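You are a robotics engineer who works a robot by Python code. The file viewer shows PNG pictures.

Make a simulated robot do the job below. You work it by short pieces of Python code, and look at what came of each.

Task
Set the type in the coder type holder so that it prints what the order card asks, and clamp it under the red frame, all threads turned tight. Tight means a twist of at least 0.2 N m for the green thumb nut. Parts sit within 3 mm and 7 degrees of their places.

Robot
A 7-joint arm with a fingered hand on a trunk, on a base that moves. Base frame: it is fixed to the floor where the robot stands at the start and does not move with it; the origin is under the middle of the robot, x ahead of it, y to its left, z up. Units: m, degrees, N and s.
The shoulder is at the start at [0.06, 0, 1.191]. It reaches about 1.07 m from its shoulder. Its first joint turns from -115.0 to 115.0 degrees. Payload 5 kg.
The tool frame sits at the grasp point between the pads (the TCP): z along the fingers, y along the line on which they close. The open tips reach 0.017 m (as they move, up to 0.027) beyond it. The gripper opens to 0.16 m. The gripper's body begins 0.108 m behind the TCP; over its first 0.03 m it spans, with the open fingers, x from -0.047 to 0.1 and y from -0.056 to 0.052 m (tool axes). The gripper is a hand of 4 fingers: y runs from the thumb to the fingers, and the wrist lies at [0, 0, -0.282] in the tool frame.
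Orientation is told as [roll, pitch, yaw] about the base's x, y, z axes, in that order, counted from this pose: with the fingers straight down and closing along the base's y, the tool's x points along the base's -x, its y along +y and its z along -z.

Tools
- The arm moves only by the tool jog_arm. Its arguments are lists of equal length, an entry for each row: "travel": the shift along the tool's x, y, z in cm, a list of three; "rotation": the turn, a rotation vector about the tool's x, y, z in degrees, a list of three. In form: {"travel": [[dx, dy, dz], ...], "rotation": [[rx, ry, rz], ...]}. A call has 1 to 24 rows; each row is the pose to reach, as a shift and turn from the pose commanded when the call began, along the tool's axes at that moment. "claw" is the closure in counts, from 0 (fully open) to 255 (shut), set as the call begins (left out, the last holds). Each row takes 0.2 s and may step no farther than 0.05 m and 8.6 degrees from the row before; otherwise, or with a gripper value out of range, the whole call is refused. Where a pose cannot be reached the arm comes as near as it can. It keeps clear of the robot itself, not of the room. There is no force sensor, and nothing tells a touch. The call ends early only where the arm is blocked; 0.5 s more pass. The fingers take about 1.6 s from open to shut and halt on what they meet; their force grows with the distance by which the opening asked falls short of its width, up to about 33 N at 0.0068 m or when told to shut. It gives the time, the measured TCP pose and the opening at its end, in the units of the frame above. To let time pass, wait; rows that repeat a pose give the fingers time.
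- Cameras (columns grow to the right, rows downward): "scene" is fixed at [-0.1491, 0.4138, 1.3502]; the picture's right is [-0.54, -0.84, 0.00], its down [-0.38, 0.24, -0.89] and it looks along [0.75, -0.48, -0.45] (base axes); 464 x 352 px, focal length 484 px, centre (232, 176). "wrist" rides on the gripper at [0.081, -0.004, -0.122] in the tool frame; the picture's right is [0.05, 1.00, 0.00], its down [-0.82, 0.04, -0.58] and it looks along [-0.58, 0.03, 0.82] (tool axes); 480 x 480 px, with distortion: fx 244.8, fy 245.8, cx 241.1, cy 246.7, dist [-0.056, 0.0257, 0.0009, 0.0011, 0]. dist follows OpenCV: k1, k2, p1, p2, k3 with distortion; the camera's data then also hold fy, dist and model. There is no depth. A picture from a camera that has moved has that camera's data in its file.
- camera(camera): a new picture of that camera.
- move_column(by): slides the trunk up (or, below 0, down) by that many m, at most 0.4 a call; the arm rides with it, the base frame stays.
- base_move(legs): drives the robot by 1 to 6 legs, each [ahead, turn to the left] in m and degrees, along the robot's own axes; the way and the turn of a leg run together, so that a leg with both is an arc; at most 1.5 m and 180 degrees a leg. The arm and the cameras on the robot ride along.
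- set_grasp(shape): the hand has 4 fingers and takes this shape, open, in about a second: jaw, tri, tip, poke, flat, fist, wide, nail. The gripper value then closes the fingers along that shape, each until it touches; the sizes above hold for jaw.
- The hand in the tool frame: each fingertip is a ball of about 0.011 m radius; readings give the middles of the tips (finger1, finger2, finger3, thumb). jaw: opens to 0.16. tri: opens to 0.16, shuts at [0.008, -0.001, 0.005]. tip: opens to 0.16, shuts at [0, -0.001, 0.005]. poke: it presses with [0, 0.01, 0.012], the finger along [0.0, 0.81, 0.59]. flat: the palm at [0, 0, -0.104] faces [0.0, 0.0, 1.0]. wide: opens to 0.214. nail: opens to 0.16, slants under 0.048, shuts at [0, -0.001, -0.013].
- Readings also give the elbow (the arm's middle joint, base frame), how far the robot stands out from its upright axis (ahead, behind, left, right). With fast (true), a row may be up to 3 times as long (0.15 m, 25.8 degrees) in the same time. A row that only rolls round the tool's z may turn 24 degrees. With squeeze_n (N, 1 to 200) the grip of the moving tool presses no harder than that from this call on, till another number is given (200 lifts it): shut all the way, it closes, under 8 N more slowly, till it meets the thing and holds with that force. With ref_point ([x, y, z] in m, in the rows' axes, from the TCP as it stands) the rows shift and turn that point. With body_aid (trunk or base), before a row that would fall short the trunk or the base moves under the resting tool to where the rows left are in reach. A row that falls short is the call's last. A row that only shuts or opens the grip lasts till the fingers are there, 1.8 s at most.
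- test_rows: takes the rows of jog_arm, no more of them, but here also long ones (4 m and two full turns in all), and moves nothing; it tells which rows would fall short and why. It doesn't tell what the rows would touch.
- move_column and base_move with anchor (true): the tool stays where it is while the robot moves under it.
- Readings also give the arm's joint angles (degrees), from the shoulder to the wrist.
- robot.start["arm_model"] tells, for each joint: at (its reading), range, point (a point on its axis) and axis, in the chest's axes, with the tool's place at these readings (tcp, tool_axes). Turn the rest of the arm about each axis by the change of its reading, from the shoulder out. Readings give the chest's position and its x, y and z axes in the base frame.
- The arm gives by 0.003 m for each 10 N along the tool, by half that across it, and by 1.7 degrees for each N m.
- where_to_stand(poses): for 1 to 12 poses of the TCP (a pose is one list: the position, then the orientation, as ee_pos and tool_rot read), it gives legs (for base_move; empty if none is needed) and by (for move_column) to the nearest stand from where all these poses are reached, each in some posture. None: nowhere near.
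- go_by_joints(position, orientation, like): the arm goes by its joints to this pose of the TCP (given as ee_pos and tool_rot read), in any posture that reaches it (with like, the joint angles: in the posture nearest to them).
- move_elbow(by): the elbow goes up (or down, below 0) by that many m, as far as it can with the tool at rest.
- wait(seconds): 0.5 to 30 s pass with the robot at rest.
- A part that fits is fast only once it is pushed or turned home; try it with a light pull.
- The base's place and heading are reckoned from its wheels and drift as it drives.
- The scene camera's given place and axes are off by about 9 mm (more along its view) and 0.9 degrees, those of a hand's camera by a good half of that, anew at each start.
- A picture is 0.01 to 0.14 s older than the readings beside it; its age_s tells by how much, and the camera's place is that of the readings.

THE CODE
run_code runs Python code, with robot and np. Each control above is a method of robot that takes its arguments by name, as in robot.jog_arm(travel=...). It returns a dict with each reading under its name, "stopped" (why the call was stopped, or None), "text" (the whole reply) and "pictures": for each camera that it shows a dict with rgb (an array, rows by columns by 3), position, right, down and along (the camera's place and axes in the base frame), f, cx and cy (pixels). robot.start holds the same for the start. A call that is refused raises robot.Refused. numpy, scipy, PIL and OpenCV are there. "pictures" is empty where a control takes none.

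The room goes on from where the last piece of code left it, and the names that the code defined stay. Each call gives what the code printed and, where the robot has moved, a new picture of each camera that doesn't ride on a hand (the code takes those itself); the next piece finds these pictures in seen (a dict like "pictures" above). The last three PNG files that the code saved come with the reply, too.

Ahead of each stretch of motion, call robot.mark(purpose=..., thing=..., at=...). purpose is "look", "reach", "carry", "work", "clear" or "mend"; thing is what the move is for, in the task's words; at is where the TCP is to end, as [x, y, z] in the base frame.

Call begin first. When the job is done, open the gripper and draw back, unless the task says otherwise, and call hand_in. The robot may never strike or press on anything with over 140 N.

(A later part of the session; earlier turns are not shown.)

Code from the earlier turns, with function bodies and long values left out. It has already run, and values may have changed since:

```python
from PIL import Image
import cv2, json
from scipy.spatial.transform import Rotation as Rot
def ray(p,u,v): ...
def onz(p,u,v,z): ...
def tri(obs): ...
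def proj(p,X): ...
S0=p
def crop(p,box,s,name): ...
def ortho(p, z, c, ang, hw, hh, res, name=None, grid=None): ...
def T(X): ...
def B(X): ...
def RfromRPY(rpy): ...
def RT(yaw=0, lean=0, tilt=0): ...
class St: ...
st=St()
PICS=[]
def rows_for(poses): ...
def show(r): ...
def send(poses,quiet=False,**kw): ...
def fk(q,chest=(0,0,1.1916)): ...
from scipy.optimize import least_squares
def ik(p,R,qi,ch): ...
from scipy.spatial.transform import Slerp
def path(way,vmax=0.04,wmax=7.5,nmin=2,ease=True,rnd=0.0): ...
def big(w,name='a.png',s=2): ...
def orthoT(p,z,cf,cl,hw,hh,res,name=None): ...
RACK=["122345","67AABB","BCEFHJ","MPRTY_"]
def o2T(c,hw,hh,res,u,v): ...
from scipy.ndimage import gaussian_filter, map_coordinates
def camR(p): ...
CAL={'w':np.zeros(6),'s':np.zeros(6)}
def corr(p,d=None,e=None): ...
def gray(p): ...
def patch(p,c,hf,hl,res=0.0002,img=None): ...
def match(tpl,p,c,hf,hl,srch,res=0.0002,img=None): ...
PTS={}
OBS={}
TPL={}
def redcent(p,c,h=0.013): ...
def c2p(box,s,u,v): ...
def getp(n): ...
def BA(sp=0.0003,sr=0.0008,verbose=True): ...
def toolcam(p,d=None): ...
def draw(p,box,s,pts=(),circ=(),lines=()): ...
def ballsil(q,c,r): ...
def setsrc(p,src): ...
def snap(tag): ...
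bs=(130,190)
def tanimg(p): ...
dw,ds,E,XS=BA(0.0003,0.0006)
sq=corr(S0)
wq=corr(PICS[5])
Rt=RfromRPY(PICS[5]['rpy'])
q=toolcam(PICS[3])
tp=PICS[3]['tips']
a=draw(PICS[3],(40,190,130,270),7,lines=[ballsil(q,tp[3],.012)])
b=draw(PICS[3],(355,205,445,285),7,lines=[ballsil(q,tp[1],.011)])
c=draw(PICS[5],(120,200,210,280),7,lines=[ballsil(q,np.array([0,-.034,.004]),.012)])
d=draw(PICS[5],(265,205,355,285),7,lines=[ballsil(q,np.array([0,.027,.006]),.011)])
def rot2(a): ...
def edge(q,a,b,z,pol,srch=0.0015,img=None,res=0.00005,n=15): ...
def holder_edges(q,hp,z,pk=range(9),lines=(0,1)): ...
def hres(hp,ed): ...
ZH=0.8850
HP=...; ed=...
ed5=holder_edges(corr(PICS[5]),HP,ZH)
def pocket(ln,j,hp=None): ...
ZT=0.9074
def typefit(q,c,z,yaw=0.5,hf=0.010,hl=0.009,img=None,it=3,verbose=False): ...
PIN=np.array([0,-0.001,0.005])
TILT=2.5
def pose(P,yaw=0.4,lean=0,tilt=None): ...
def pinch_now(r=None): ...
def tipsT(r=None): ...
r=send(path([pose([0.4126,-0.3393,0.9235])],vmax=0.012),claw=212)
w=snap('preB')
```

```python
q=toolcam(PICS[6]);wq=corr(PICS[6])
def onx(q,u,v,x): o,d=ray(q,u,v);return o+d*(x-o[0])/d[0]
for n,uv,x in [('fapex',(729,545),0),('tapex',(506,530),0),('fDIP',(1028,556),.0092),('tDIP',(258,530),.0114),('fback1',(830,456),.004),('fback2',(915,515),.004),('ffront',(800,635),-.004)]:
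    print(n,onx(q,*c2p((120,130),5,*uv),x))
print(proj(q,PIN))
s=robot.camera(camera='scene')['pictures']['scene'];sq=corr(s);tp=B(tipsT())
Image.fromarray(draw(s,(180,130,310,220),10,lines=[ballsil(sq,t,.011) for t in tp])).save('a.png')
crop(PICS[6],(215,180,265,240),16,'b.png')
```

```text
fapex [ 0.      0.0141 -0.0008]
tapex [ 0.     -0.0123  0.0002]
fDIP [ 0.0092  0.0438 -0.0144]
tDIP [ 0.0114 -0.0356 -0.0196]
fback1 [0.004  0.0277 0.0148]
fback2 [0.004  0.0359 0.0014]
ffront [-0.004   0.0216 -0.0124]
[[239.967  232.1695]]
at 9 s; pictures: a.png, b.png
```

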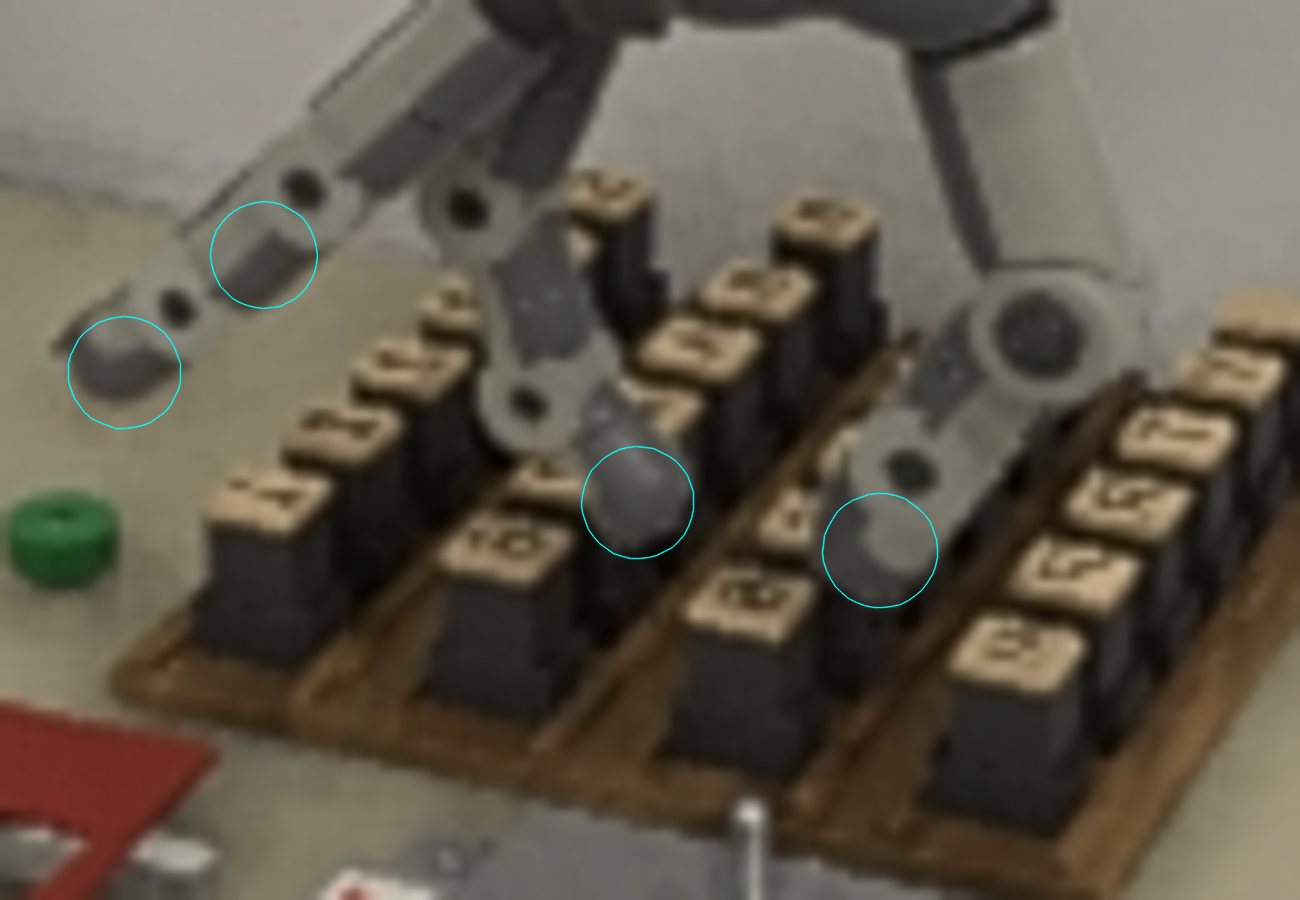

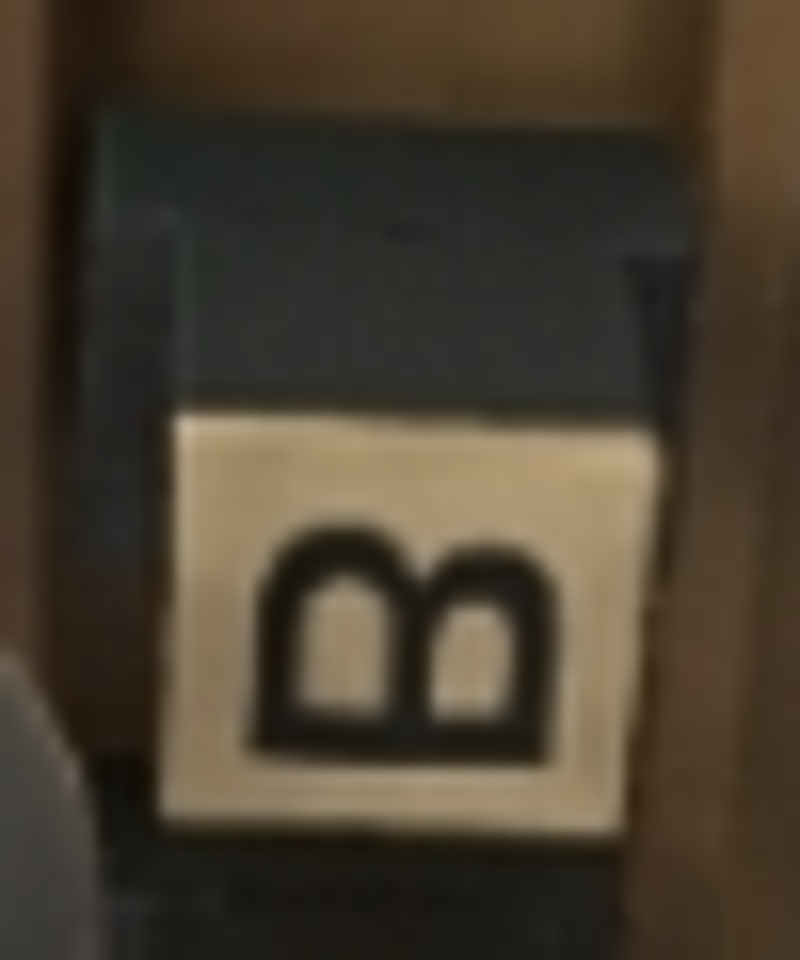

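```python
PIN=np.array([-0.0012,0.0009,-0.002])   # the type's top centre in the tool frame
r=send(path([pose([0.4128,-0.3392,ZT+0.0005])],vmax=0.008))
w=snap('atB');print(pinch_now(),typefit(corr(w),PTS[('t',2,0)],ZT));a=draw(w,(160,170,330,280),7)
r=send([(st.p,st.R)],claw=255,squeeze_n=10);print(r['fingertips'],pinch_now())
w=snap('gripB');print(typefit(corr(w),PTS[('t',2,0)],ZT));b=draw(w,(160,170,330,280),7)
Image.fromarray(np.vstack([a,b])).save('a.png')
```

```text
t 10.2 T [ 0.4124 -0.3366  0.9053] cmd [ 0.412  -0.338   0.9059] rot [2.4, -0.1, -56.2] w 0.0276 stop None
[ 0.4132 -0.3378  0.9073] (array([ 0.4126, -0.3385]), np.float64(1.7732395447351657), np.float64(0.01940000000000001), np.float64(0.019075000000000012))
t 11.5 T [ 0.4124 -0.3367  0.9053] cmd [ 0.412  -0.338   0.9059] rot [2.4, -0.1, -56.2] w 0.0188 stop None
[[0.0299, 0.1133, -0.0052], [-0.0008, 0.0176, 0.0049], [-0.0292, 0.1118, -0.0052], [-0.0001, -0.0201, 0.0032]] [ 0.4133 -0.3379  0.9073]
(array([ 0.4136, -0.3391]), np.float64(-0.13661977236758294), np.float64(0.018400000000000007), np.float64(0.019225000000000013))
at 11 s; pictures: scene, a.png
```

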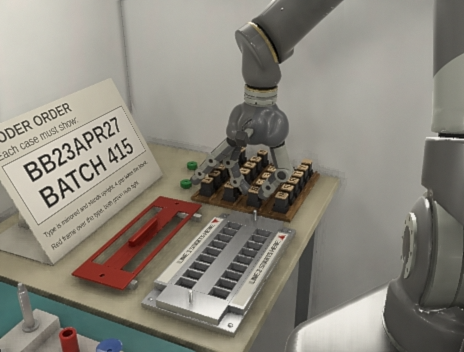

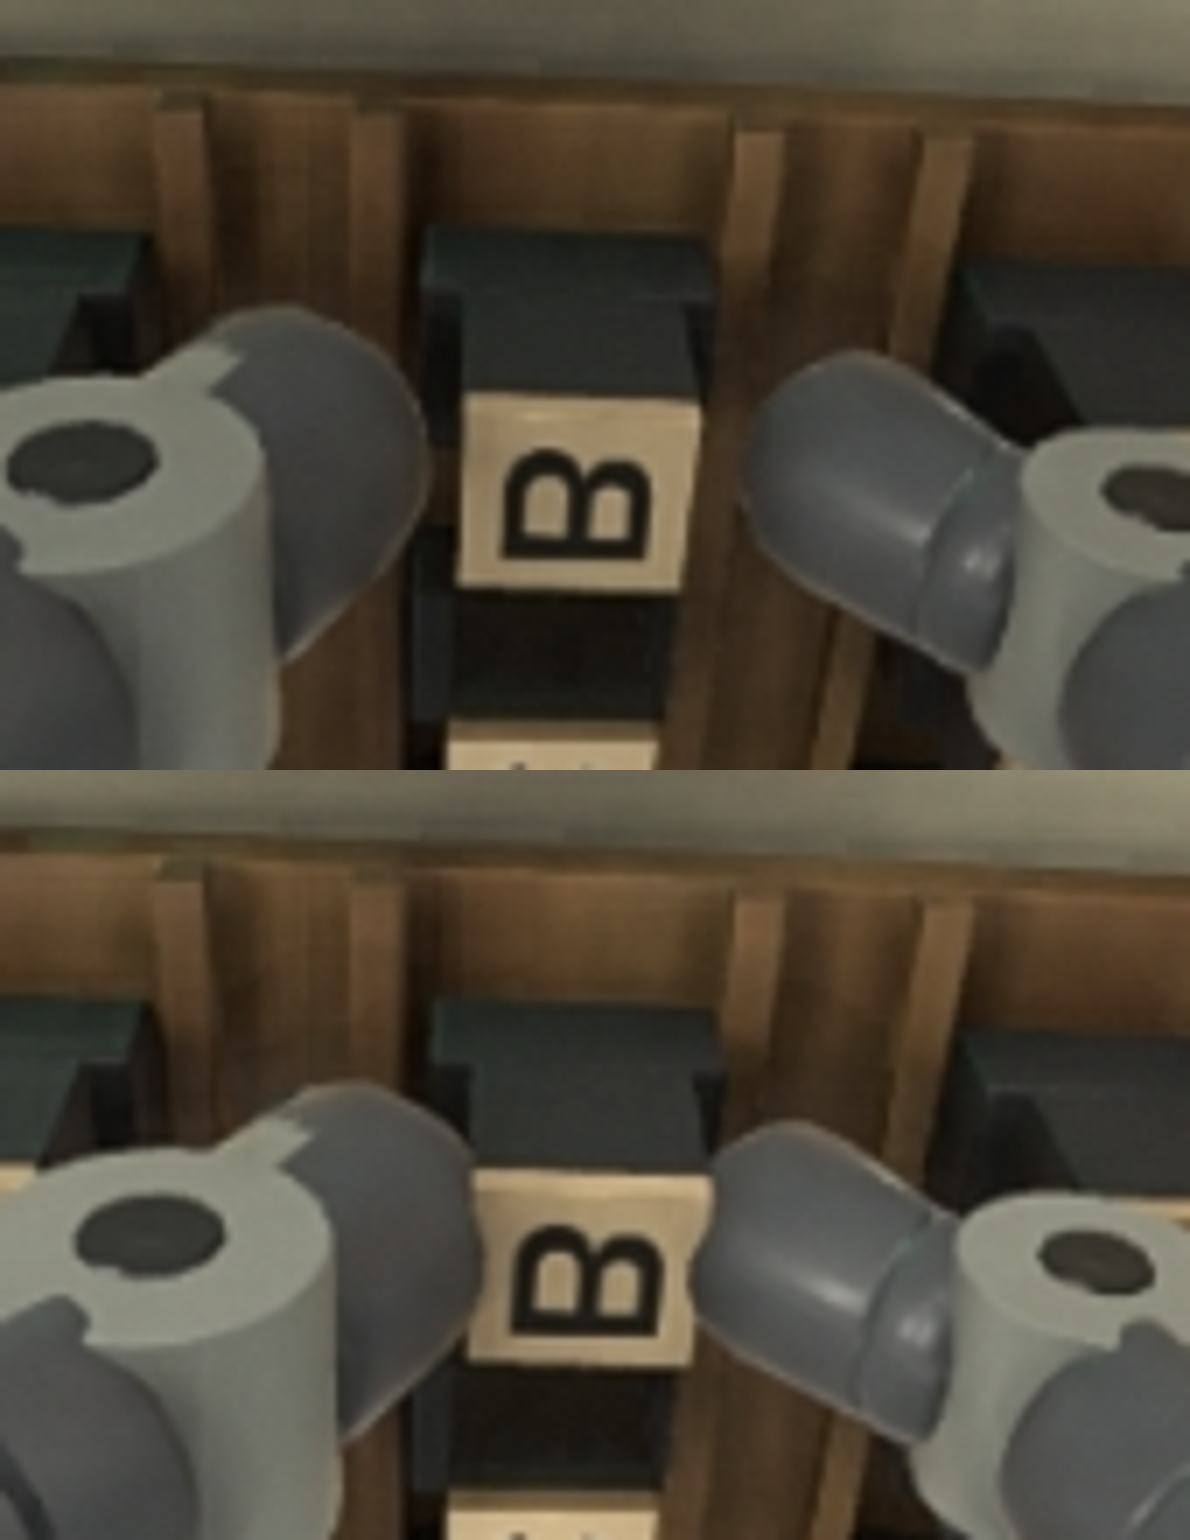

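```python
s=robot.camera(camera='scene')['pictures']['scene'];sq=corr(s);tp=B(tipsT());print(tipsT())
a=draw(s,(180,130,310,220),8,lines=[ballsil(sq,t,.011) for t in tp[[0,2]]]);b=draw(S0,(180,130,310,220),8)
Image.fromarray(np.vstack([a,b])).save('a.png')
big(PICS[-1],'b.png',2)
```

```text
[[ 0.5252 -0.3058  0.9152]
 [ 0.4302 -0.3374  0.9011]
 [ 0.5242 -0.3649  0.9152]
 [ 0.3925 -0.337   0.9013]]
at 12 s; pictures: a.png, b.png
```

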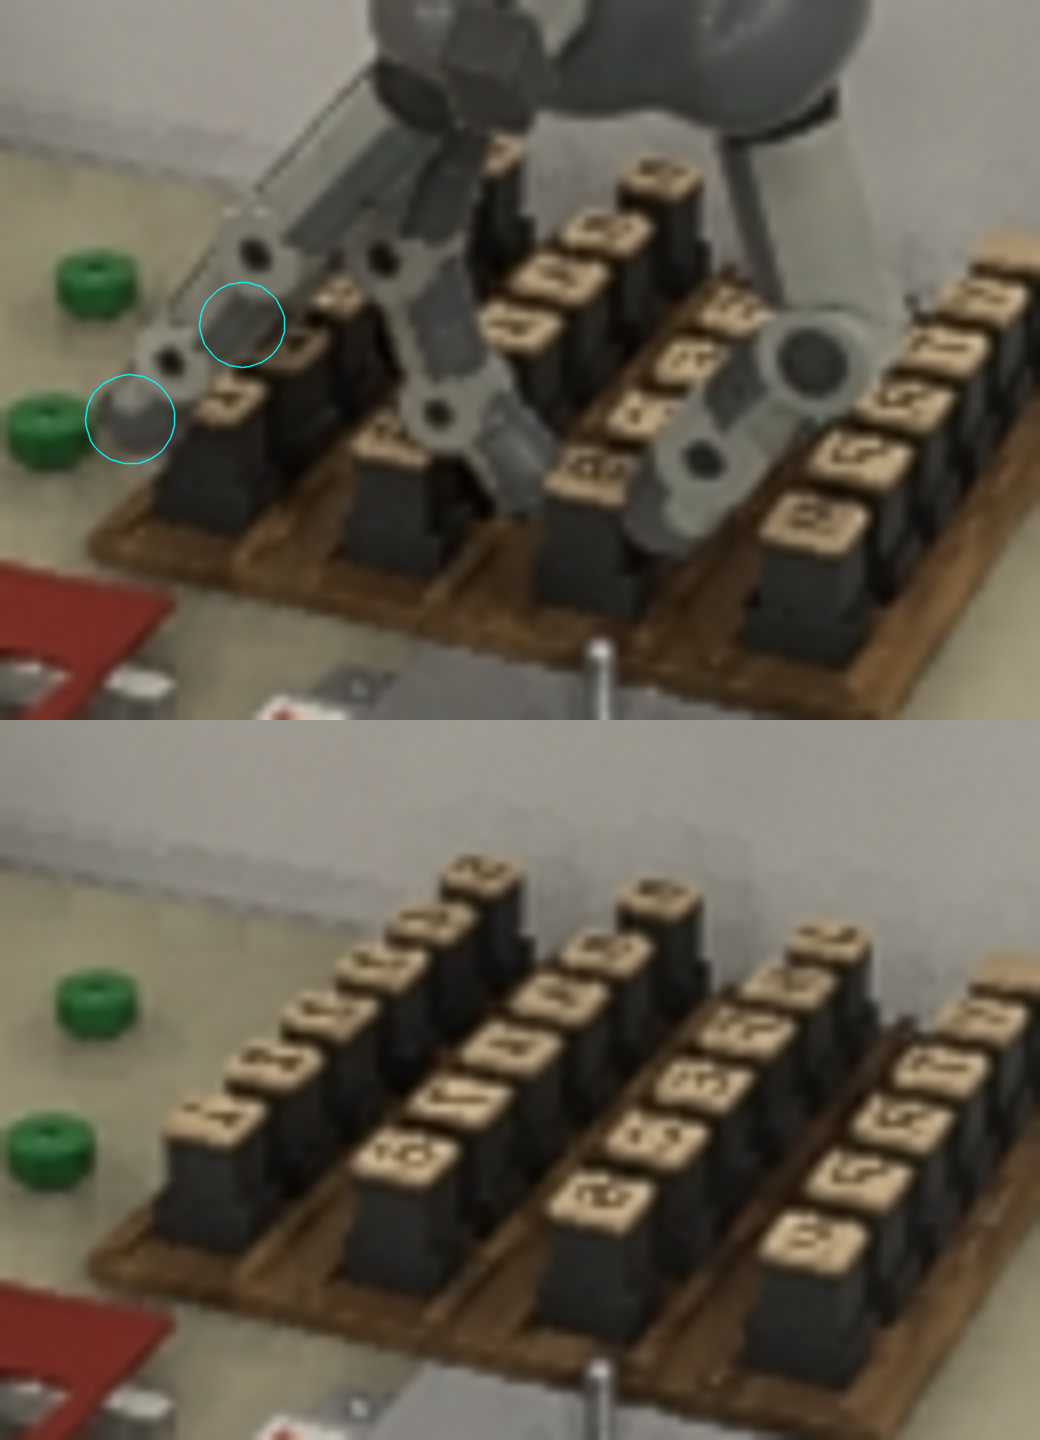

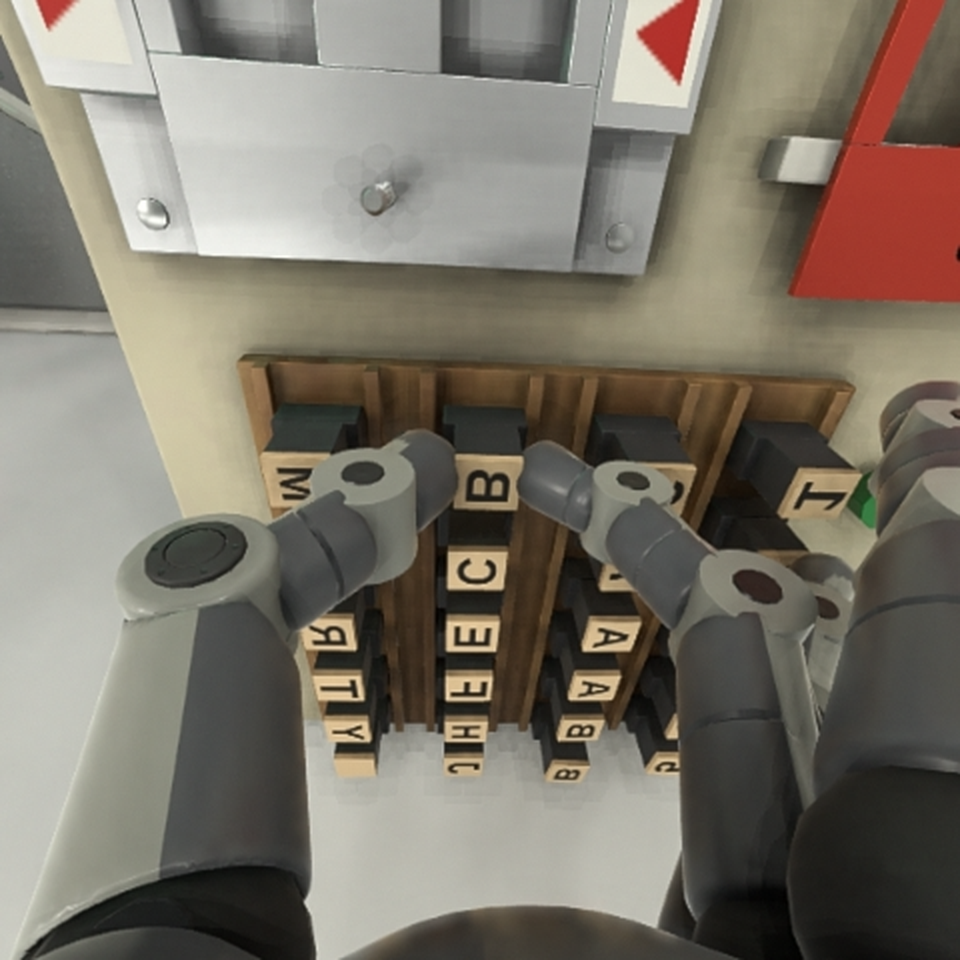

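```python
def onl(q,u,v,l):
    o,d=ray(q,u,v);o=T(o);d=T(d);return o+d*(l-o[1])/d[1]
q=corr(PICS[7])
for n,uv in [('botL',(430,229)),('botR',(704,238)),('shL',(422,292)),('shR',(715,303)),('plateL',(466,393)),('plateR',(700,400))]:
    print(n,onl(q,*c2p((160,170),7,*uv),-0.3385+0.009))
robot.mark(purpose='carry',thing='type B',at=pose(np.r_[pocket(1,0),ZT])[0].tolist())
def smooth(pts,r=0.015,n=6):
    """round the corners of a polyline"""
    out=[]
    for i in range(1,len(pts)-1):
        a,b,c=[np.array(x,float) for x in pts[i-1:i+2]]
        d1=min(r,np.linalg.norm(b-a)*.5);d2=min(r,np.linalg.norm(c-b)*.5)
        p0=b+(a-b)/np.linalg.norm(a-b)*d1;p2=b+(c-b)/np.linalg.norm(c-b)*d2
        out+=[(1-t)**2*p0+2*t*(1-t)*b+t*t*p2 for t in np.linspace(0,1,n)]
    return out+[np.array(pts[-1],float)]
pk=pocket(1,0)
p0=np.array([0.4128,-0.3392,ZT])
way=[pose(P) for P in smooth([p0,[p0[0],p0[1],0.956],[pk[0],pk[1],0.956],[pk[0],pk[1],0.926]],0.02)]
r=send(path(way,vmax=0.02));print(r['fingertips'],pinch_now())
w=snap('hoverB');big(w,'b.png',2);crop(w,(160,150,330,290),7,'a.png')
```

```text
botL [ 0.3993 -0.3295  0.8745]
botR [ 0.4259 -0.3295  0.874 ]
shL [ 0.3989 -0.3295  0.8877]
shR [ 0.4255 -0.3295  0.8877]
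plateL [ 0.4031 -0.3295  0.9052]
plateR [ 0.4224 -0.3295  0.9051]
t 14.3 T [ 0.3547 -0.2331  0.9242] cmd [ 0.355  -0.2333  0.924 ] rot [2.4, -0.1, -56.2] w 0.0188 stop None
[[0.0299, 0.0945, 0.0051], [-0.0008, 0.0176, 0.0049], [-0.0299, 0.0935, 0.0038], [-0.0001, -0.0201, 0.0032]] [ 0.3555 -0.2343  0.9262]
at 14 s; pictures: scene, b.png, a.png
```

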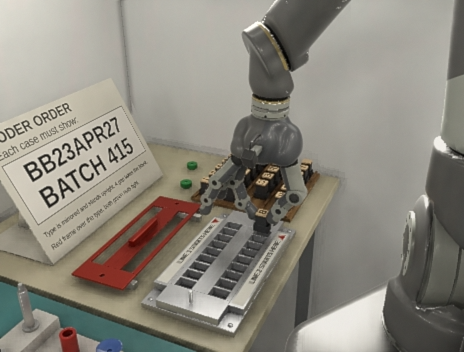

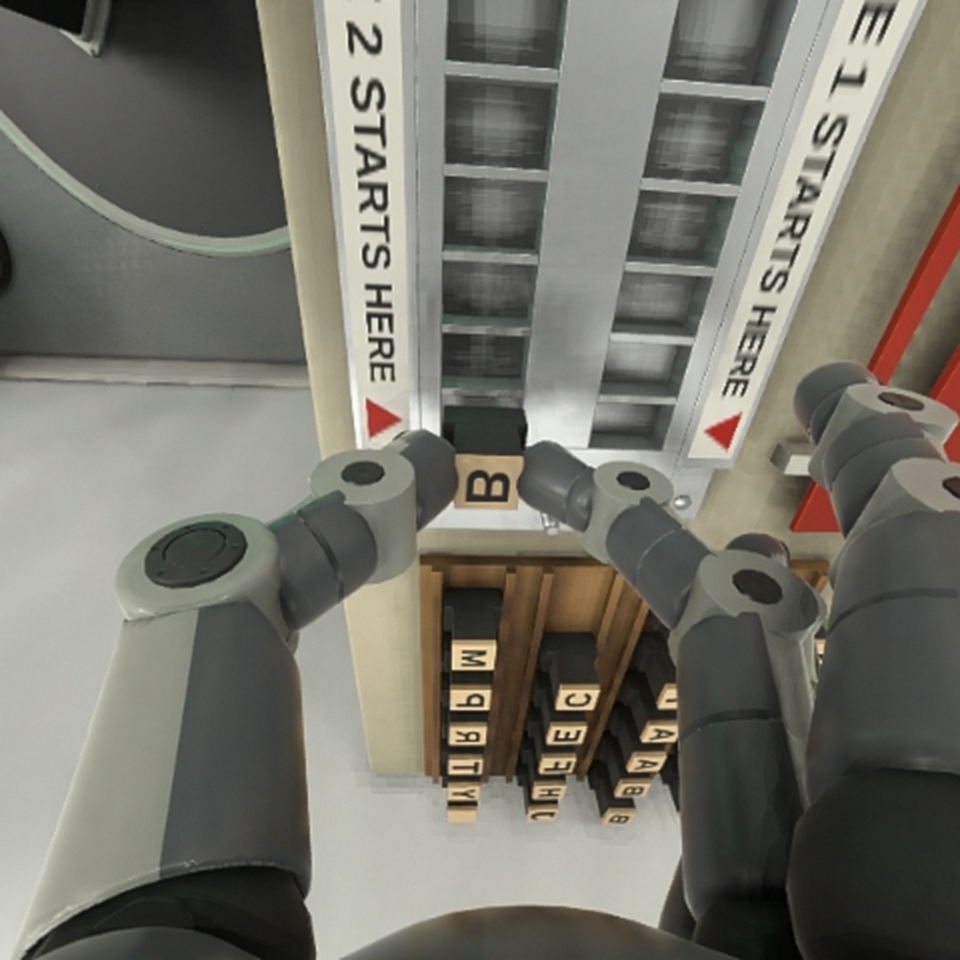

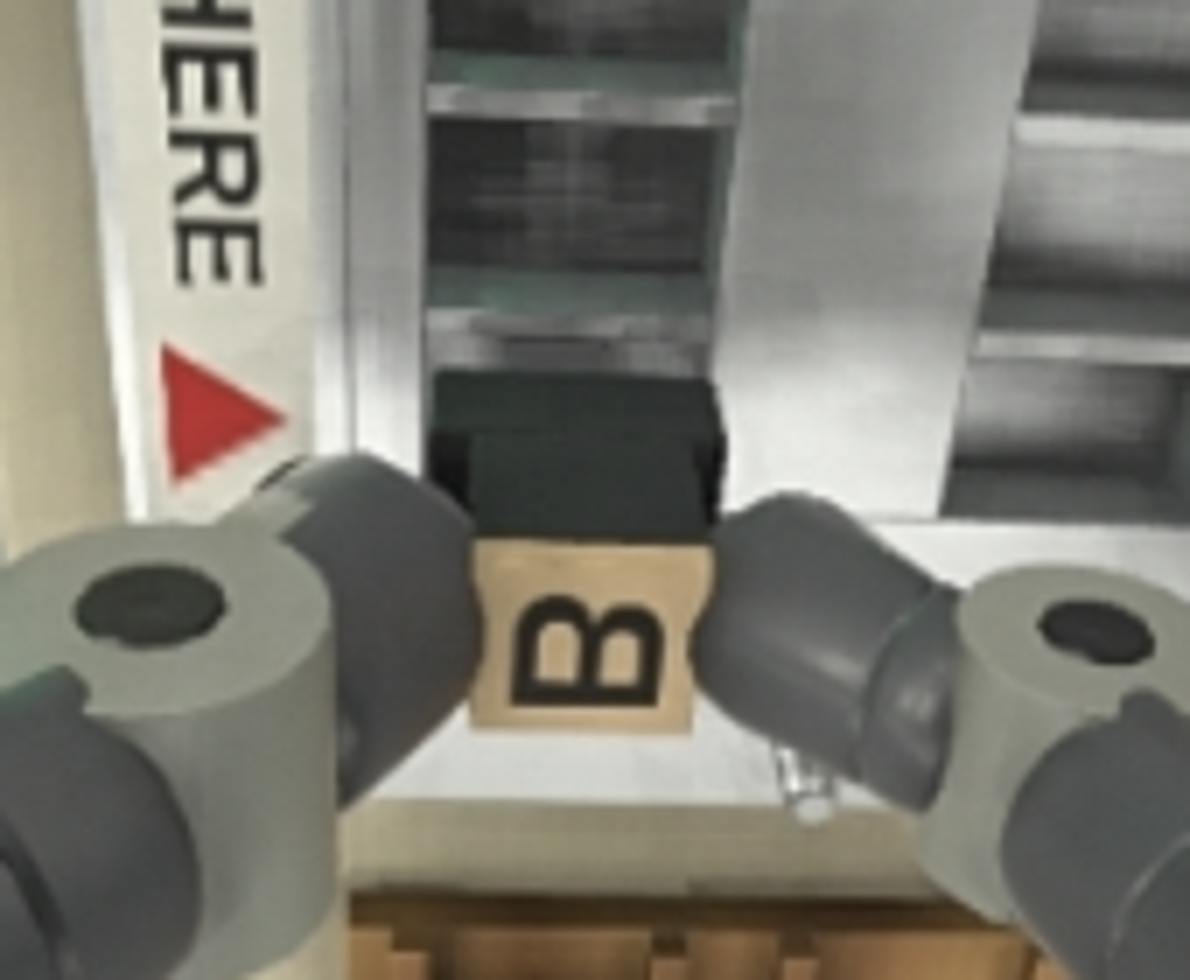

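```python
tr,ro=rows_for([(st.p,st.R)]); t=robot.test_rows(travel=tr,rotation=ro)
print((np.array(t['fingertips at the last pose, as now bent (base frame)'])-st.p)@st.R)
def holderfit(w,pk,lines=(0,1),free_z=True,verbose=True,minG=15):
    q=corr(w);x=np.r_[HP[:3],ZH]
    for it in range(2):
        hp=HP.copy();hp[:3]=x[:3]
        ed=[e for e in holder_edges(q,hp,x[3],pk,lines) if e[4]>minG and abs(e[5])<0.00105]
        o=T(q['position']);z0=x[3]
        def f(y):
            h=HP.copy();h[:3]=y[:3]
            e2=[(a,b,c,o[:2]+(P-o[:2])*(o[2]-y[3])/(o[2]-z0),g,s) for a,b,c,P,g,s in ed]
            r=hres(h,e2)
            # bright/dark edge bias is a nuisance term
            return np.r_[(r-y[4])/0.00015,(y[3]-ZH)/(0.0008 if free_z else 0.00001),(y[2]-HP[2])/0.3,y[4]/0.0002]
        s=least_squares(f,np.r_[x,0],loss='soft_l1',x_scale=[1e-3,1e-3,1,1e-3,1e-3]);x=s.x[:4]
    hp=HP.copy();hp[:3]=x[:3]
    if verbose: print('holder',len(ed),x.round(5),'rms',round(float(np.sqrt(np.mean(s.fun**2))*.15),3))
    return hp,x[3]
w=PICS[-1]
for fz in (True,False):
    hp,z=holderfit(w,range(1,6),free_z=fz);print(pocket(1,0,hp),z)
hp,z=holderfit(PICS[3],range(0,6));print(pocket(1,0,hp),z)
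q=corr(w);zt=pinch_now()[2]+0.0001
print('top',typefit(q,pinch_now(),zt,verbose=True))
for n,uv in [('botL',(437,372)),('botR',(711,378))]:
    print(n,T(onz(q,*c2p((160,150),7,*uv),zt-0.0332)))
q=corr(PICS[8])
for n,uv in [('botL',(437,372)),('botR',(711,378))]:
    print(n,T(onz(q,*c2p((160,150),7,*uv),ZT-0.0332)))
a=draw(PICS[8],(210,190,275,265),10);b=draw(w,(210,190,275,265),10)
Image.fromarray((255*(np.hstack([a,b])/255.)**0.55).astype(np.uint8)).save('a.png')
```

```text
[[ 0.0296  0.0944  0.0051]
 [-0.      0.0181  0.0048]
 [-0.0297  0.0934  0.004 ]
 [ 0.0003 -0.0201  0.0031]]
holder 34 [ 0.3826 -0.1475  0.2215  0.8859] rms 0.075
[ 0.3551 -0.2351] 0.8858626942884381
holder 35 [ 0.3828 -0.1476  0.1957  0.885 ] rms 0.168
[ 0.3553 -0.2352] 0.8850027403361567
holder 42 [ 0.3831 -0.1468  0.316   0.885 ] rms 0.129
[ 0.3558 -0.2345] 0.8849892728371501
{'+fa': (np.float64(-0.4), 85), '+fb': (np.float64(-1.3), 69), '-fa': (np.float64(-0.55), 60), '-fb': (np.float64(-1.1), 65), '-la': (np.float64(-0.05), 17), '-lb': (np.float64(0.1), 25), '+la': (np.float64(-0.7), 161), '+lb': (np.float64(-0.55), 120)}
top (array([ 0.3558, -0.2336]), np.float64(0.5), np.float64(0.018325000000000008), np.float64(0.01740000000000001))
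botL [ 0.3422 -0.2264  0.8931]
botR [ 0.3688 -0.2259  0.8931]
botL [ 0.4    -0.3301  0.8742]
botR [ 0.4266 -0.3295  0.8742]
at 14 s; pictures: scene, a.png
```

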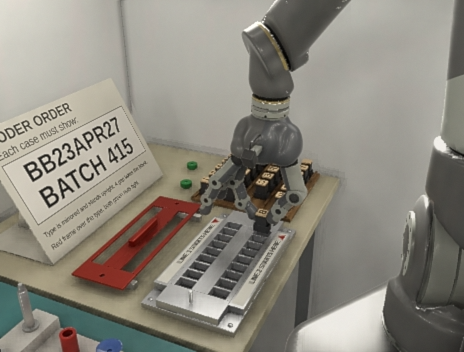

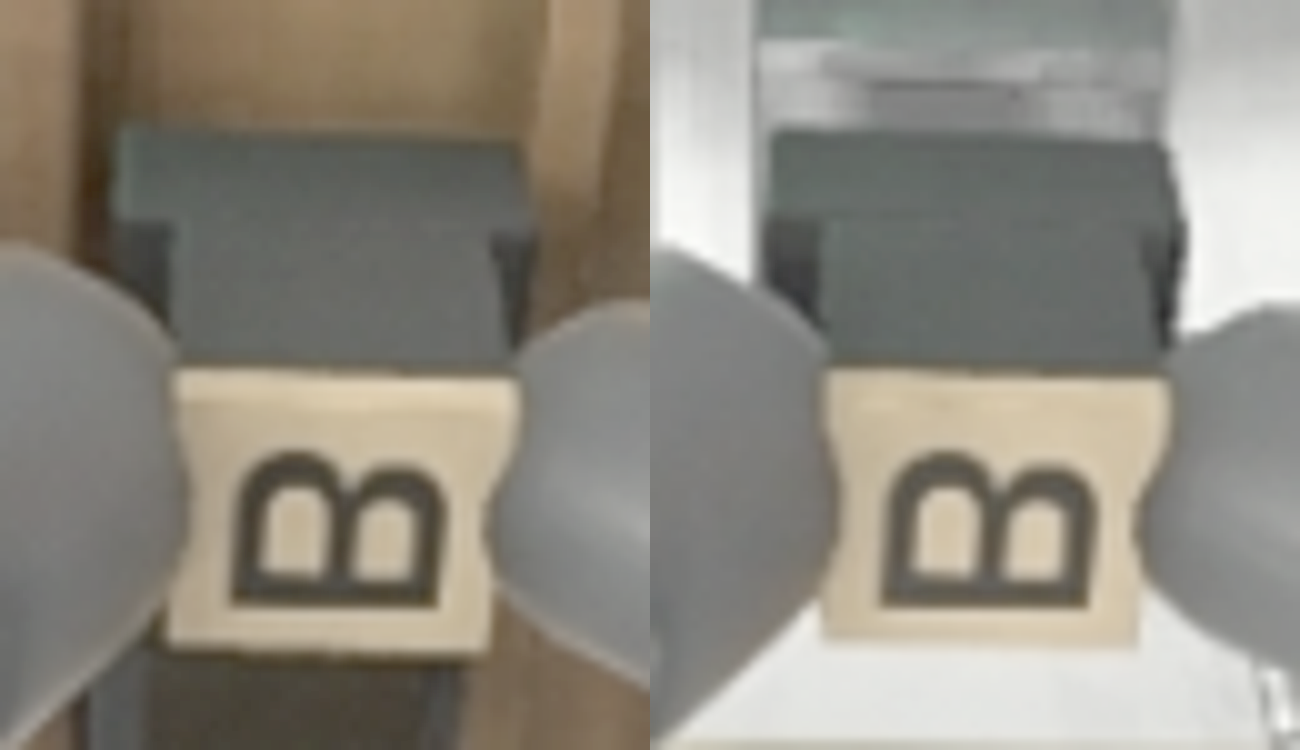

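```python
def rel(d,yaw=0):
    return (st.p+B(np.array(d,float)),Rot.from_euler('z',yaw,degrees=True).as_matrix()@st.R)
def glyphshift(w1,w2,box=(231,232,256,253)):
    a=gray(w1)[box[1]:box[3],box[0]:box[2]];b=gray(w2)[box[1]-8:box[3]+8,box[0]-8:box[2]+8]
    a=cv2.resize(a,None,fx=5,fy=5,interpolation=cv2.INTER_CUBIC);b=cv2.resize(b,None,fx=5,fy=5,interpolation=cv2.INTER_CUBIC)
    m=cv2.matchTemplate(b,a,cv2.TM_CCOEFF_NORMED);i,j=np.unravel_index(m.argmax(),m.shape);return (j-40)/5,(i-40)/5,round(float(m.max()),2)
wh=PICS[-1]
r=send([rel([-0.0003,0.0005,-0.003]),rel([-0.0003,0.0005,-0.006]),rel([-0.0003,0.0005,-0.009])]);print(pinch_now())
w=snap('inB');print(glyphshift(wh,w));a=draw(w,(190,180,300,270),10);Image.fromarray((255*(a/255.)**0.7).astype(np.uint8)).save('a.png')
hp,z=holderfit(w,range(1,6));print(pocket(1,0,hp),z)
```

```text
t 15.1 T [ 0.3543 -0.2333  0.9146] cmd [ 0.3547 -0.2328  0.915 ] rot [2.4, 0.0, -56.2] w 0.0188 stop None
[ 0.3551 -0.2345  0.9166]
(np.float64(0.0), np.float64(0.0), 1.0)
holder 33 [ 0.3831 -0.1475  0.2707  0.8853] rms 0.076
[ 0.3557 -0.2352] 0.8852919432294896
at 15 s; pictures: scene, a.png
```

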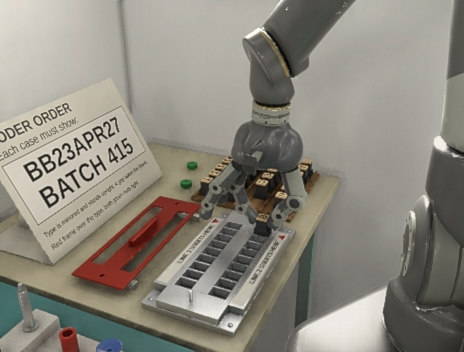

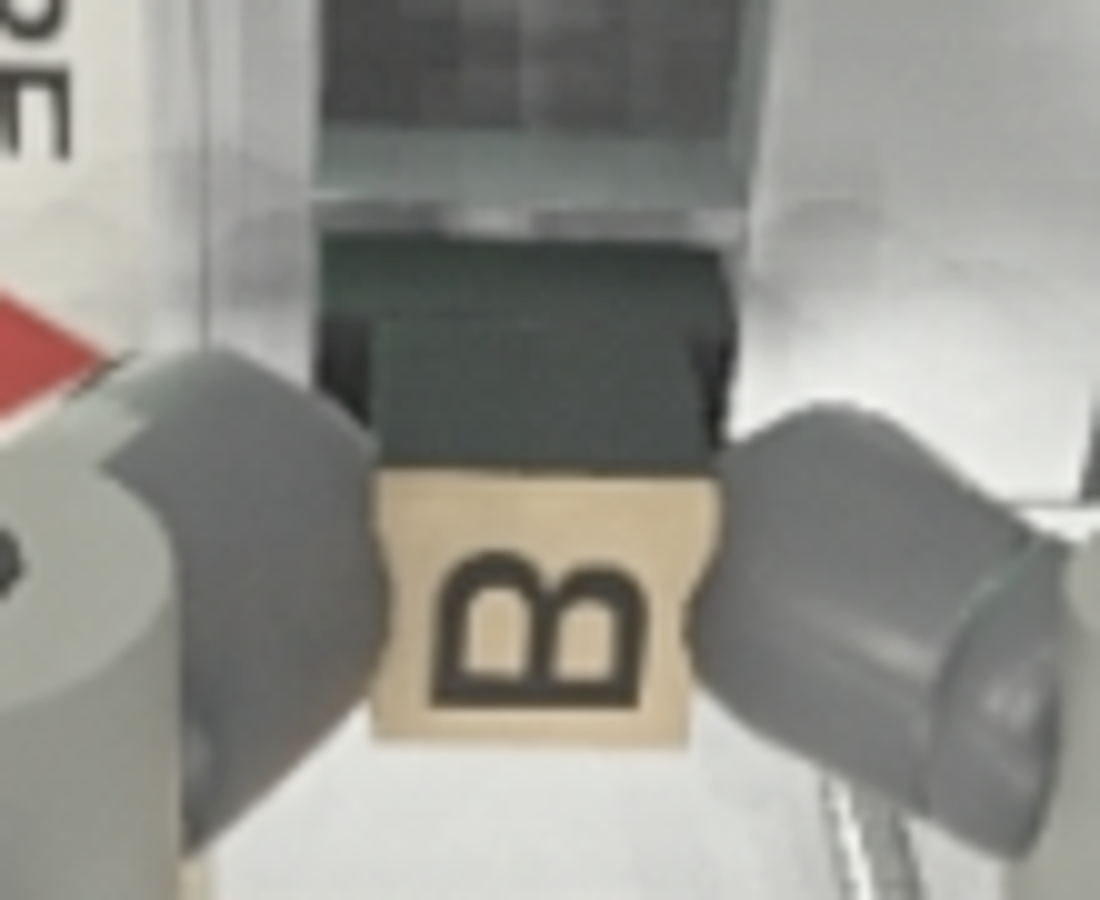

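```python
r=send([rel([0.0005,0,-0.004]),rel([0.0005,0,-0.0075]),rel([0.0005,0,-0.009])]);print(pinch_now())
w=snap('seatB');print(glyphshift(wh,w));a=draw(w,(190,180,300,270),6)
hp,z=holderfit(w,range(1,6));print(pocket(1,0,hp),z)
robot.mark(purpose='clear',thing='type B',at=(st.p+[0,0,0.025]).tolist())
r=send([(st.p,st.R)],claw=212);print(r['fingertips'])
w=snap('relB');print(glyphshift(wh,w));b=draw(w,(190,180,300,270),6)
Image.fromarray((255*(np.hstack([a,b])/255.)**0.7).astype(np.uint8)).save('a.png')
```

```text
t 16.1 T [ 0.3547 -0.2324  0.9064] cmd [ 0.3552 -0.2328  0.906 ] rot [2.4, -0.1, -56.2] w 0.0188 stop None
[ 0.3556 -0.2336  0.9084]
(np.float64(0.0), np.float64(0.0), 1.0)
holder 33 [ 0.3827 -0.1465  0.2459  0.8848] rms 0.079
[ 0.3553 -0.2341] 0.8848317444613961
t 17.4 T [ 0.3545 -0.2333  0.9048] cmd [ 0.3552 -0.2328  0.906 ] rot [2.4, 0.0, -56.2] w 0.0281 stop None
[[0.0295, 0.1194, -0.01], [0.0003, 0.0233, 0.0061], [-0.0301, 0.1171, -0.0079], [0.0, -0.0248, 0.0042]]
(np.float64(0.0), np.float64(1.0), 0.99)
at 17 s; pictures: scene, a.png
```

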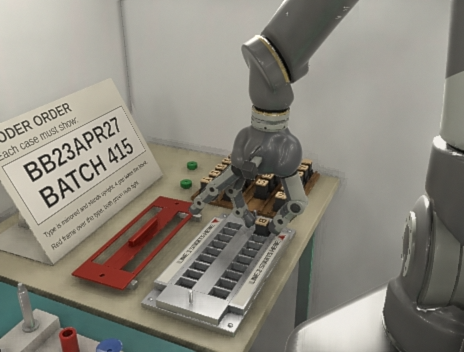

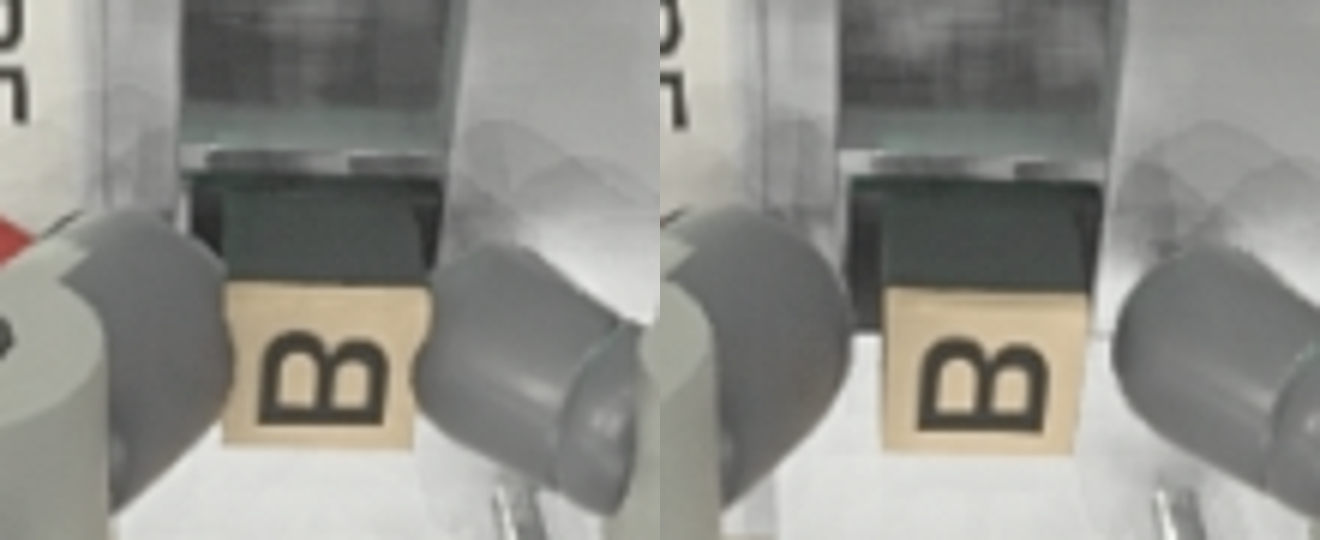

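```python
import time
HT=0.035;HL=0.0085;HF=0.0135
def edge3(q,A,Bb,nv,pol,srch=0.002,img=None,res=0.00005,n=13):
    A=np.array(A);Bb=np.array(Bb);nv=np.array(nv,float)
    s=np.arange(-srch-0.001,srch+0.001+1e-9,res);P=A+np.linspace(0,1,n)[:,None,None]*(Bb-A)+s[None,:,None]*nv
    uv=proj(q,B(P.reshape(-1,3)));im=gray(q) if img is None else img
    pr=map_coordinates(im,[uv[:,1],uv[:,0]],order=3,mode='nearest').reshape(n,-1).mean(0)
    g=np.gradient(gaussian_filter(pr,3))*pol/res*0.001
    i=np.argmax(np.where(np.abs(s)<=srch,g,-1e9));return s[i],g[i]
def pinw(w): return T(w['ee']+RfromRPY(w['rpy'])@PIN)
def footfit(w,zt,c0,verbose=True):
    q=corr(w);c=np.array(c0[:2],float);zb=zt-HT
    im=np.minimum(gray(w),np.median(gray(w)[205:225,232:252])+55)   # clip: the first step up from black counts
    for it in range(2):
        l=c[1]+HL;sr=0.0025 if it==0 else 0.0012
        a=edge3(q,[c[0]-0.011,l,zb],[c[0]-0.001,l,zb],[0,1,0],1,sr,im);b=edge3(q,[c[0]+0.001,l,zb],[c[0]+0.011,l,zb],[0,1,0],1,sr,im)
        c[1]+=(a[0]+b[0])/2;l=c[1]+HL
        L=edge3(q,[c[0]-HF,l,zb+.002],[c[0]-HF,l,zb+.009],[-1,0,0],1,sr,im);R_=edge3(q,[c[0]+HF,l,zb+.002],[c[0]+HF,l,zb+.009],[1,0,0],1,sr,im)
        c[0]+=(R_[0]-L[0])/2
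    yaw=np.degrees((b[0]-a[0])/0.012)
    red=w['rgb'][...,0].astype(np.float32);l=c[1]+HL
    pa=edge3(q,[c[0]-0.008,l,zt-.0032],[c[0]-0.0005,l,zt-.0032],[0,1,0],-1,0.003,red);pb=edge3(q,[c[0]+0.0005,l,zt-.0032],[c[0]+0.008,l,zt-.0032],[0,1,0],-1,0.003,red)
    if verbose: print('foot',c,'yaw %.1f'%yaw,'w %.1f'%((2*HF+L[0]+R_[0])*1000),'g',[round(x[1]) for x in (a,b,L,R_)],'plate dl %.2f yaw %.1f'%((pa[0]+pb[0])*500,np.degrees((pb[0]-pa[0])/0.0085)))
    return c,yaw,2*HF+L[0]+R_[0],(pa[0]+pb[0])/2
for n in (7,8,9):
    w=PICS[n];P=pinw(w);print(w['tag'],P);footfit(w,P[2],P)
def topfit(w,c,z=ZT):
    q=corr(w);red=w['rgb'][...,0].astype(np.float32);c=np.array(c[:2],float)
    for it in range(2):
        sr=0.003 if it==0 else 0.001
        n_=edge3(q,[c[0]-0.008,c[1]+HL,z-.0032],[c[0]+0.008,c[1]+HL,z-.0032],[0,1,0],-1,sr,red);c[1]+=n_[0]
        L=edge3(q,[c[0]-.0098,c[1]+HL,z-.002],[c[0]-.0098,c[1]+.005,z],[-1,0,0],-1,sr,red);R_=edge3(q,[c[0]+.0098,c[1]+HL,z-.002],[c[0]+.0098,c[1]+.005,z],[1,0,0],-1,sr,red);c[0]+=(R_[0]-L[0])/2
    return c
print(topfit(PICS[7],PTS[('t',2,0)]),topfit(PICS[6],PTS[('t',2,0)]),topfit(PICS[5],PTS[('t',2,0)]))
PTS[('t',3,5)]=PTS[('t',3,4)]+[0,-0.034,0]
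for i in range(4):
    for j in range(6):
        k=('t',i,j);print(RACK[i][j],PTS[k][:2],topfit(PICS[3],PTS[k]),topfit(PICS[4],PTS[k]))
```

```text
atB [ 0.4132 -0.3378  0.9073]
foot [ 0.4133 -0.3385] yaw 0.7 w 27.1 g [9, 22, 12, 18] plate dl -0.18 yaw 0.3
gripB [ 0.4133 -0.3379  0.9073]
foot [ 0.4123 -0.3388] yaw 1.0 w 29.3 g [9, 21, 8, 16] plate dl -0.45 yaw -1.3
hoverB [ 0.3555 -0.2343  0.9262]
foot [ 0.3554 -0.2353] yaw 0.7 w 27.0 g [41, 45, 70, 73] plate dl -0.35 yaw -0.7
[ 0.4127 -0.3386] [ 0.4123 -0.3393] [ 0.4127 -0.3394]
1 [ 0.5194 -0.3406] [ 0.5195 -0.34  ] [ 0.5194 -0.3402]
2 [ 0.5193 -0.3743] [ 0.5197 -0.3766] [ 0.5208 -0.3744]
2 [ 0.5194 -0.4081] [ 0.5202 -0.4111] [ 0.5205 -0.4084]
3 [ 0.5196 -0.4422] [ 0.5203 -0.4452] [ 0.5179 -0.4427]
4 [ 0.5195 -0.4763] [ 0.5199 -0.4764] [ 0.5205 -0.4766]
5 [ 0.5193 -0.5128] [ 0.5196 -0.5135] [ 0.5201 -0.5136]
6 [ 0.4661 -0.3408] [ 0.4658 -0.3406] [ 0.4657 -0.3405]
7 [ 0.4661 -0.3746] [ 0.466  -0.3746] [ 0.466 -0.373]
A [ 0.4661 -0.4083] [ 0.4659 -0.4082] [ 0.4663 -0.4087]
A [ 0.4662 -0.4424] [ 0.4663 -0.4422] [ 0.4664 -0.4427]
B [ 0.4663 -0.4766] [ 0.4664 -0.4764] [ 0.4665 -0.4773]
B [ 0.4663 -0.5194] [ 0.4666 -0.5195] [ 0.467  -0.5196]
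B [ 0.4124 -0.341 ] [ 0.4126 -0.339 ] [ 0.4125 -0.3394]
C [ 0.4125 -0.3747] [ 0.4121 -0.3744] [ 0.4121 -0.3749]
E [ 0.4125 -0.4086] [ 0.4122 -0.4112] [ 0.412  -0.4088]
F [ 0.4127 -0.4426] [ 0.4123 -0.4422] [ 0.4123 -0.4428]
H [ 0.4127 -0.4765] [ 0.4125 -0.4761] [ 0.4123 -0.4771]
J [ 0.4126 -0.5108] [ 0.4136 -0.511 ] [ 0.413  -0.5116]
M [ 0.3584 -0.341 ] [ 0.3584 -0.3409] [ 0.3577 -0.341 ]
P [ 0.3585 -0.3748] [ 0.3583 -0.3775] [ 0.3594 -0.3749]
R [ 0.3585 -0.4086] [ 0.3584 -0.4095] [ 0.3581 -0.4116]
T [ 0.3586 -0.4428] [ 0.3585 -0.4457] [ 0.3582 -0.4432]
Y [ 0.3585 -0.4771] [ 0.3584 -0.4808] [ 0.3585 -0.4773]
_ [ 0.3585 -0.5111] [ 0.3582 -0.5108] [ 0.359  -0.5119]
at 17 s; pictures: none, as the robot has not moved
```

```python
def cur(): return T(st.p+st.R@PIN)
def curve(pts,r=0.02,yaw=0.3,lean0=None,lean1=0,vmax=0.03,vend=0.008):
    """rows along a rounded polyline of pinch points, slow at both ends"""
    P=np.array([pts[0]]+smooth(pts,r,8));s=np.r_[0,np.cumsum(np.linalg.norm(np.diff(P,axis=0),axis=1))];L=s[-1]
    ss=[];x=0
    while x<L:
        x+=min(vmax,vend*1.3+0.55*x,vend*0.6+0.42*(L-x));ss.append(x)
    ss=np.array(ss)*L/ss[-1]
    R1=RT(yaw,lean1,TILT);sl=Slerp([0,1],Rot.from_matrix(np.array([st.R,R1])))
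    out=[]
    for x in ss:
        u=np.clip((x-0.025)/max(L-0.06,1e-3),0,1) if L>0.07 else min(x/L,1)
        R=sl(u*u*(3-2*u)).as_matrix();p=np.array([np.interp(x,s,P[:,k]) for k in range(3)])
        out.append((B(p)-R@PIN,R))
    return out
def name(k): c=RACK[k[0]][k[1]];return 'blank type' if c=='_' else 'type '+c
def reach(k,lean=0,zs=0.940):
    c=PTS[('t',)+k];tgt=np.array([c[0]+0.0004,c[1]-0.0003,ZT+0.0003]);p0=cur()
    robot.mark(purpose='reach',thing=name(k),at=pose(tgt,0.3,lean)[0].tolist())
    r=send(curve([p0,[p0[0],p0[1],zs],[tgt[0],tgt[1],zs],tgt],r=0.012,lean1=lean,vmax=0.04))
    w=snap('at'+str(k));t=topfit(w,c);P=pinch_now();print('type',t,'pinch',P,'err',((t-P[:2])*1000).round(1),r['fingertips'])
    st.at=w;return t-P[:2]
def grip(claw=229):
    r=send([(st.p,st.R)],claw=claw);print(r['fingertips'])
    w=snap('grip');print('shift',glyphshift(st.at,w));st.grip=w
    st.dz=ZT-pinch_now()[2]
def gam(a,g=0.7): return (255*(a/255.)**g).astype(np.uint8)
BOX=(185,175,305,275)
def sheet(ws,nm='a.png',s=5): Image.fromarray(gam(np.hstack([draw(w,BOX,s) for w in ws]))).save(nm)
e=reach((1,2))
if np.abs(e).max()<0.0016: grip(); sheet([st.at,st.grip])
else: sheet([st.at])
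big(PICS[-1],'b.png')
```

```text
t 19.9 T [ 0.4663 -0.4073  0.906 ] cmd [ 0.4657 -0.4074  0.9057] rot [2.2, 0.0, -56.2] w 0.028 stop None
type [ 0.4666 -0.4086] pinch [ 0.4672 -0.4085  0.908 ] err [-0.5 -0.1] [[0.0296, 0.1254, -0.0151], [0.0007, 0.0238, 0.0057], [-0.0302, 0.1218, -0.0113], [-0.0001, -0.0268, 0.0041]]
t 21.2 T [ 0.4662 -0.4071  0.9063] cmd [ 0.4657 -0.4074  0.9057] rot [2.4, 0.0, -56.2] w 0.0197 stop None
[[0.0301, 0.1103, -0.0031], [-0.0002, 0.0182, 0.0049], [-0.0299, 0.1044, 0.0014], [-0.0004, -0.0203, 0.0024]]
shift (np.float64(0.6), np.float64(0.6), 0.99)
at 21 s; pictures: scene, a.png, b.png
```

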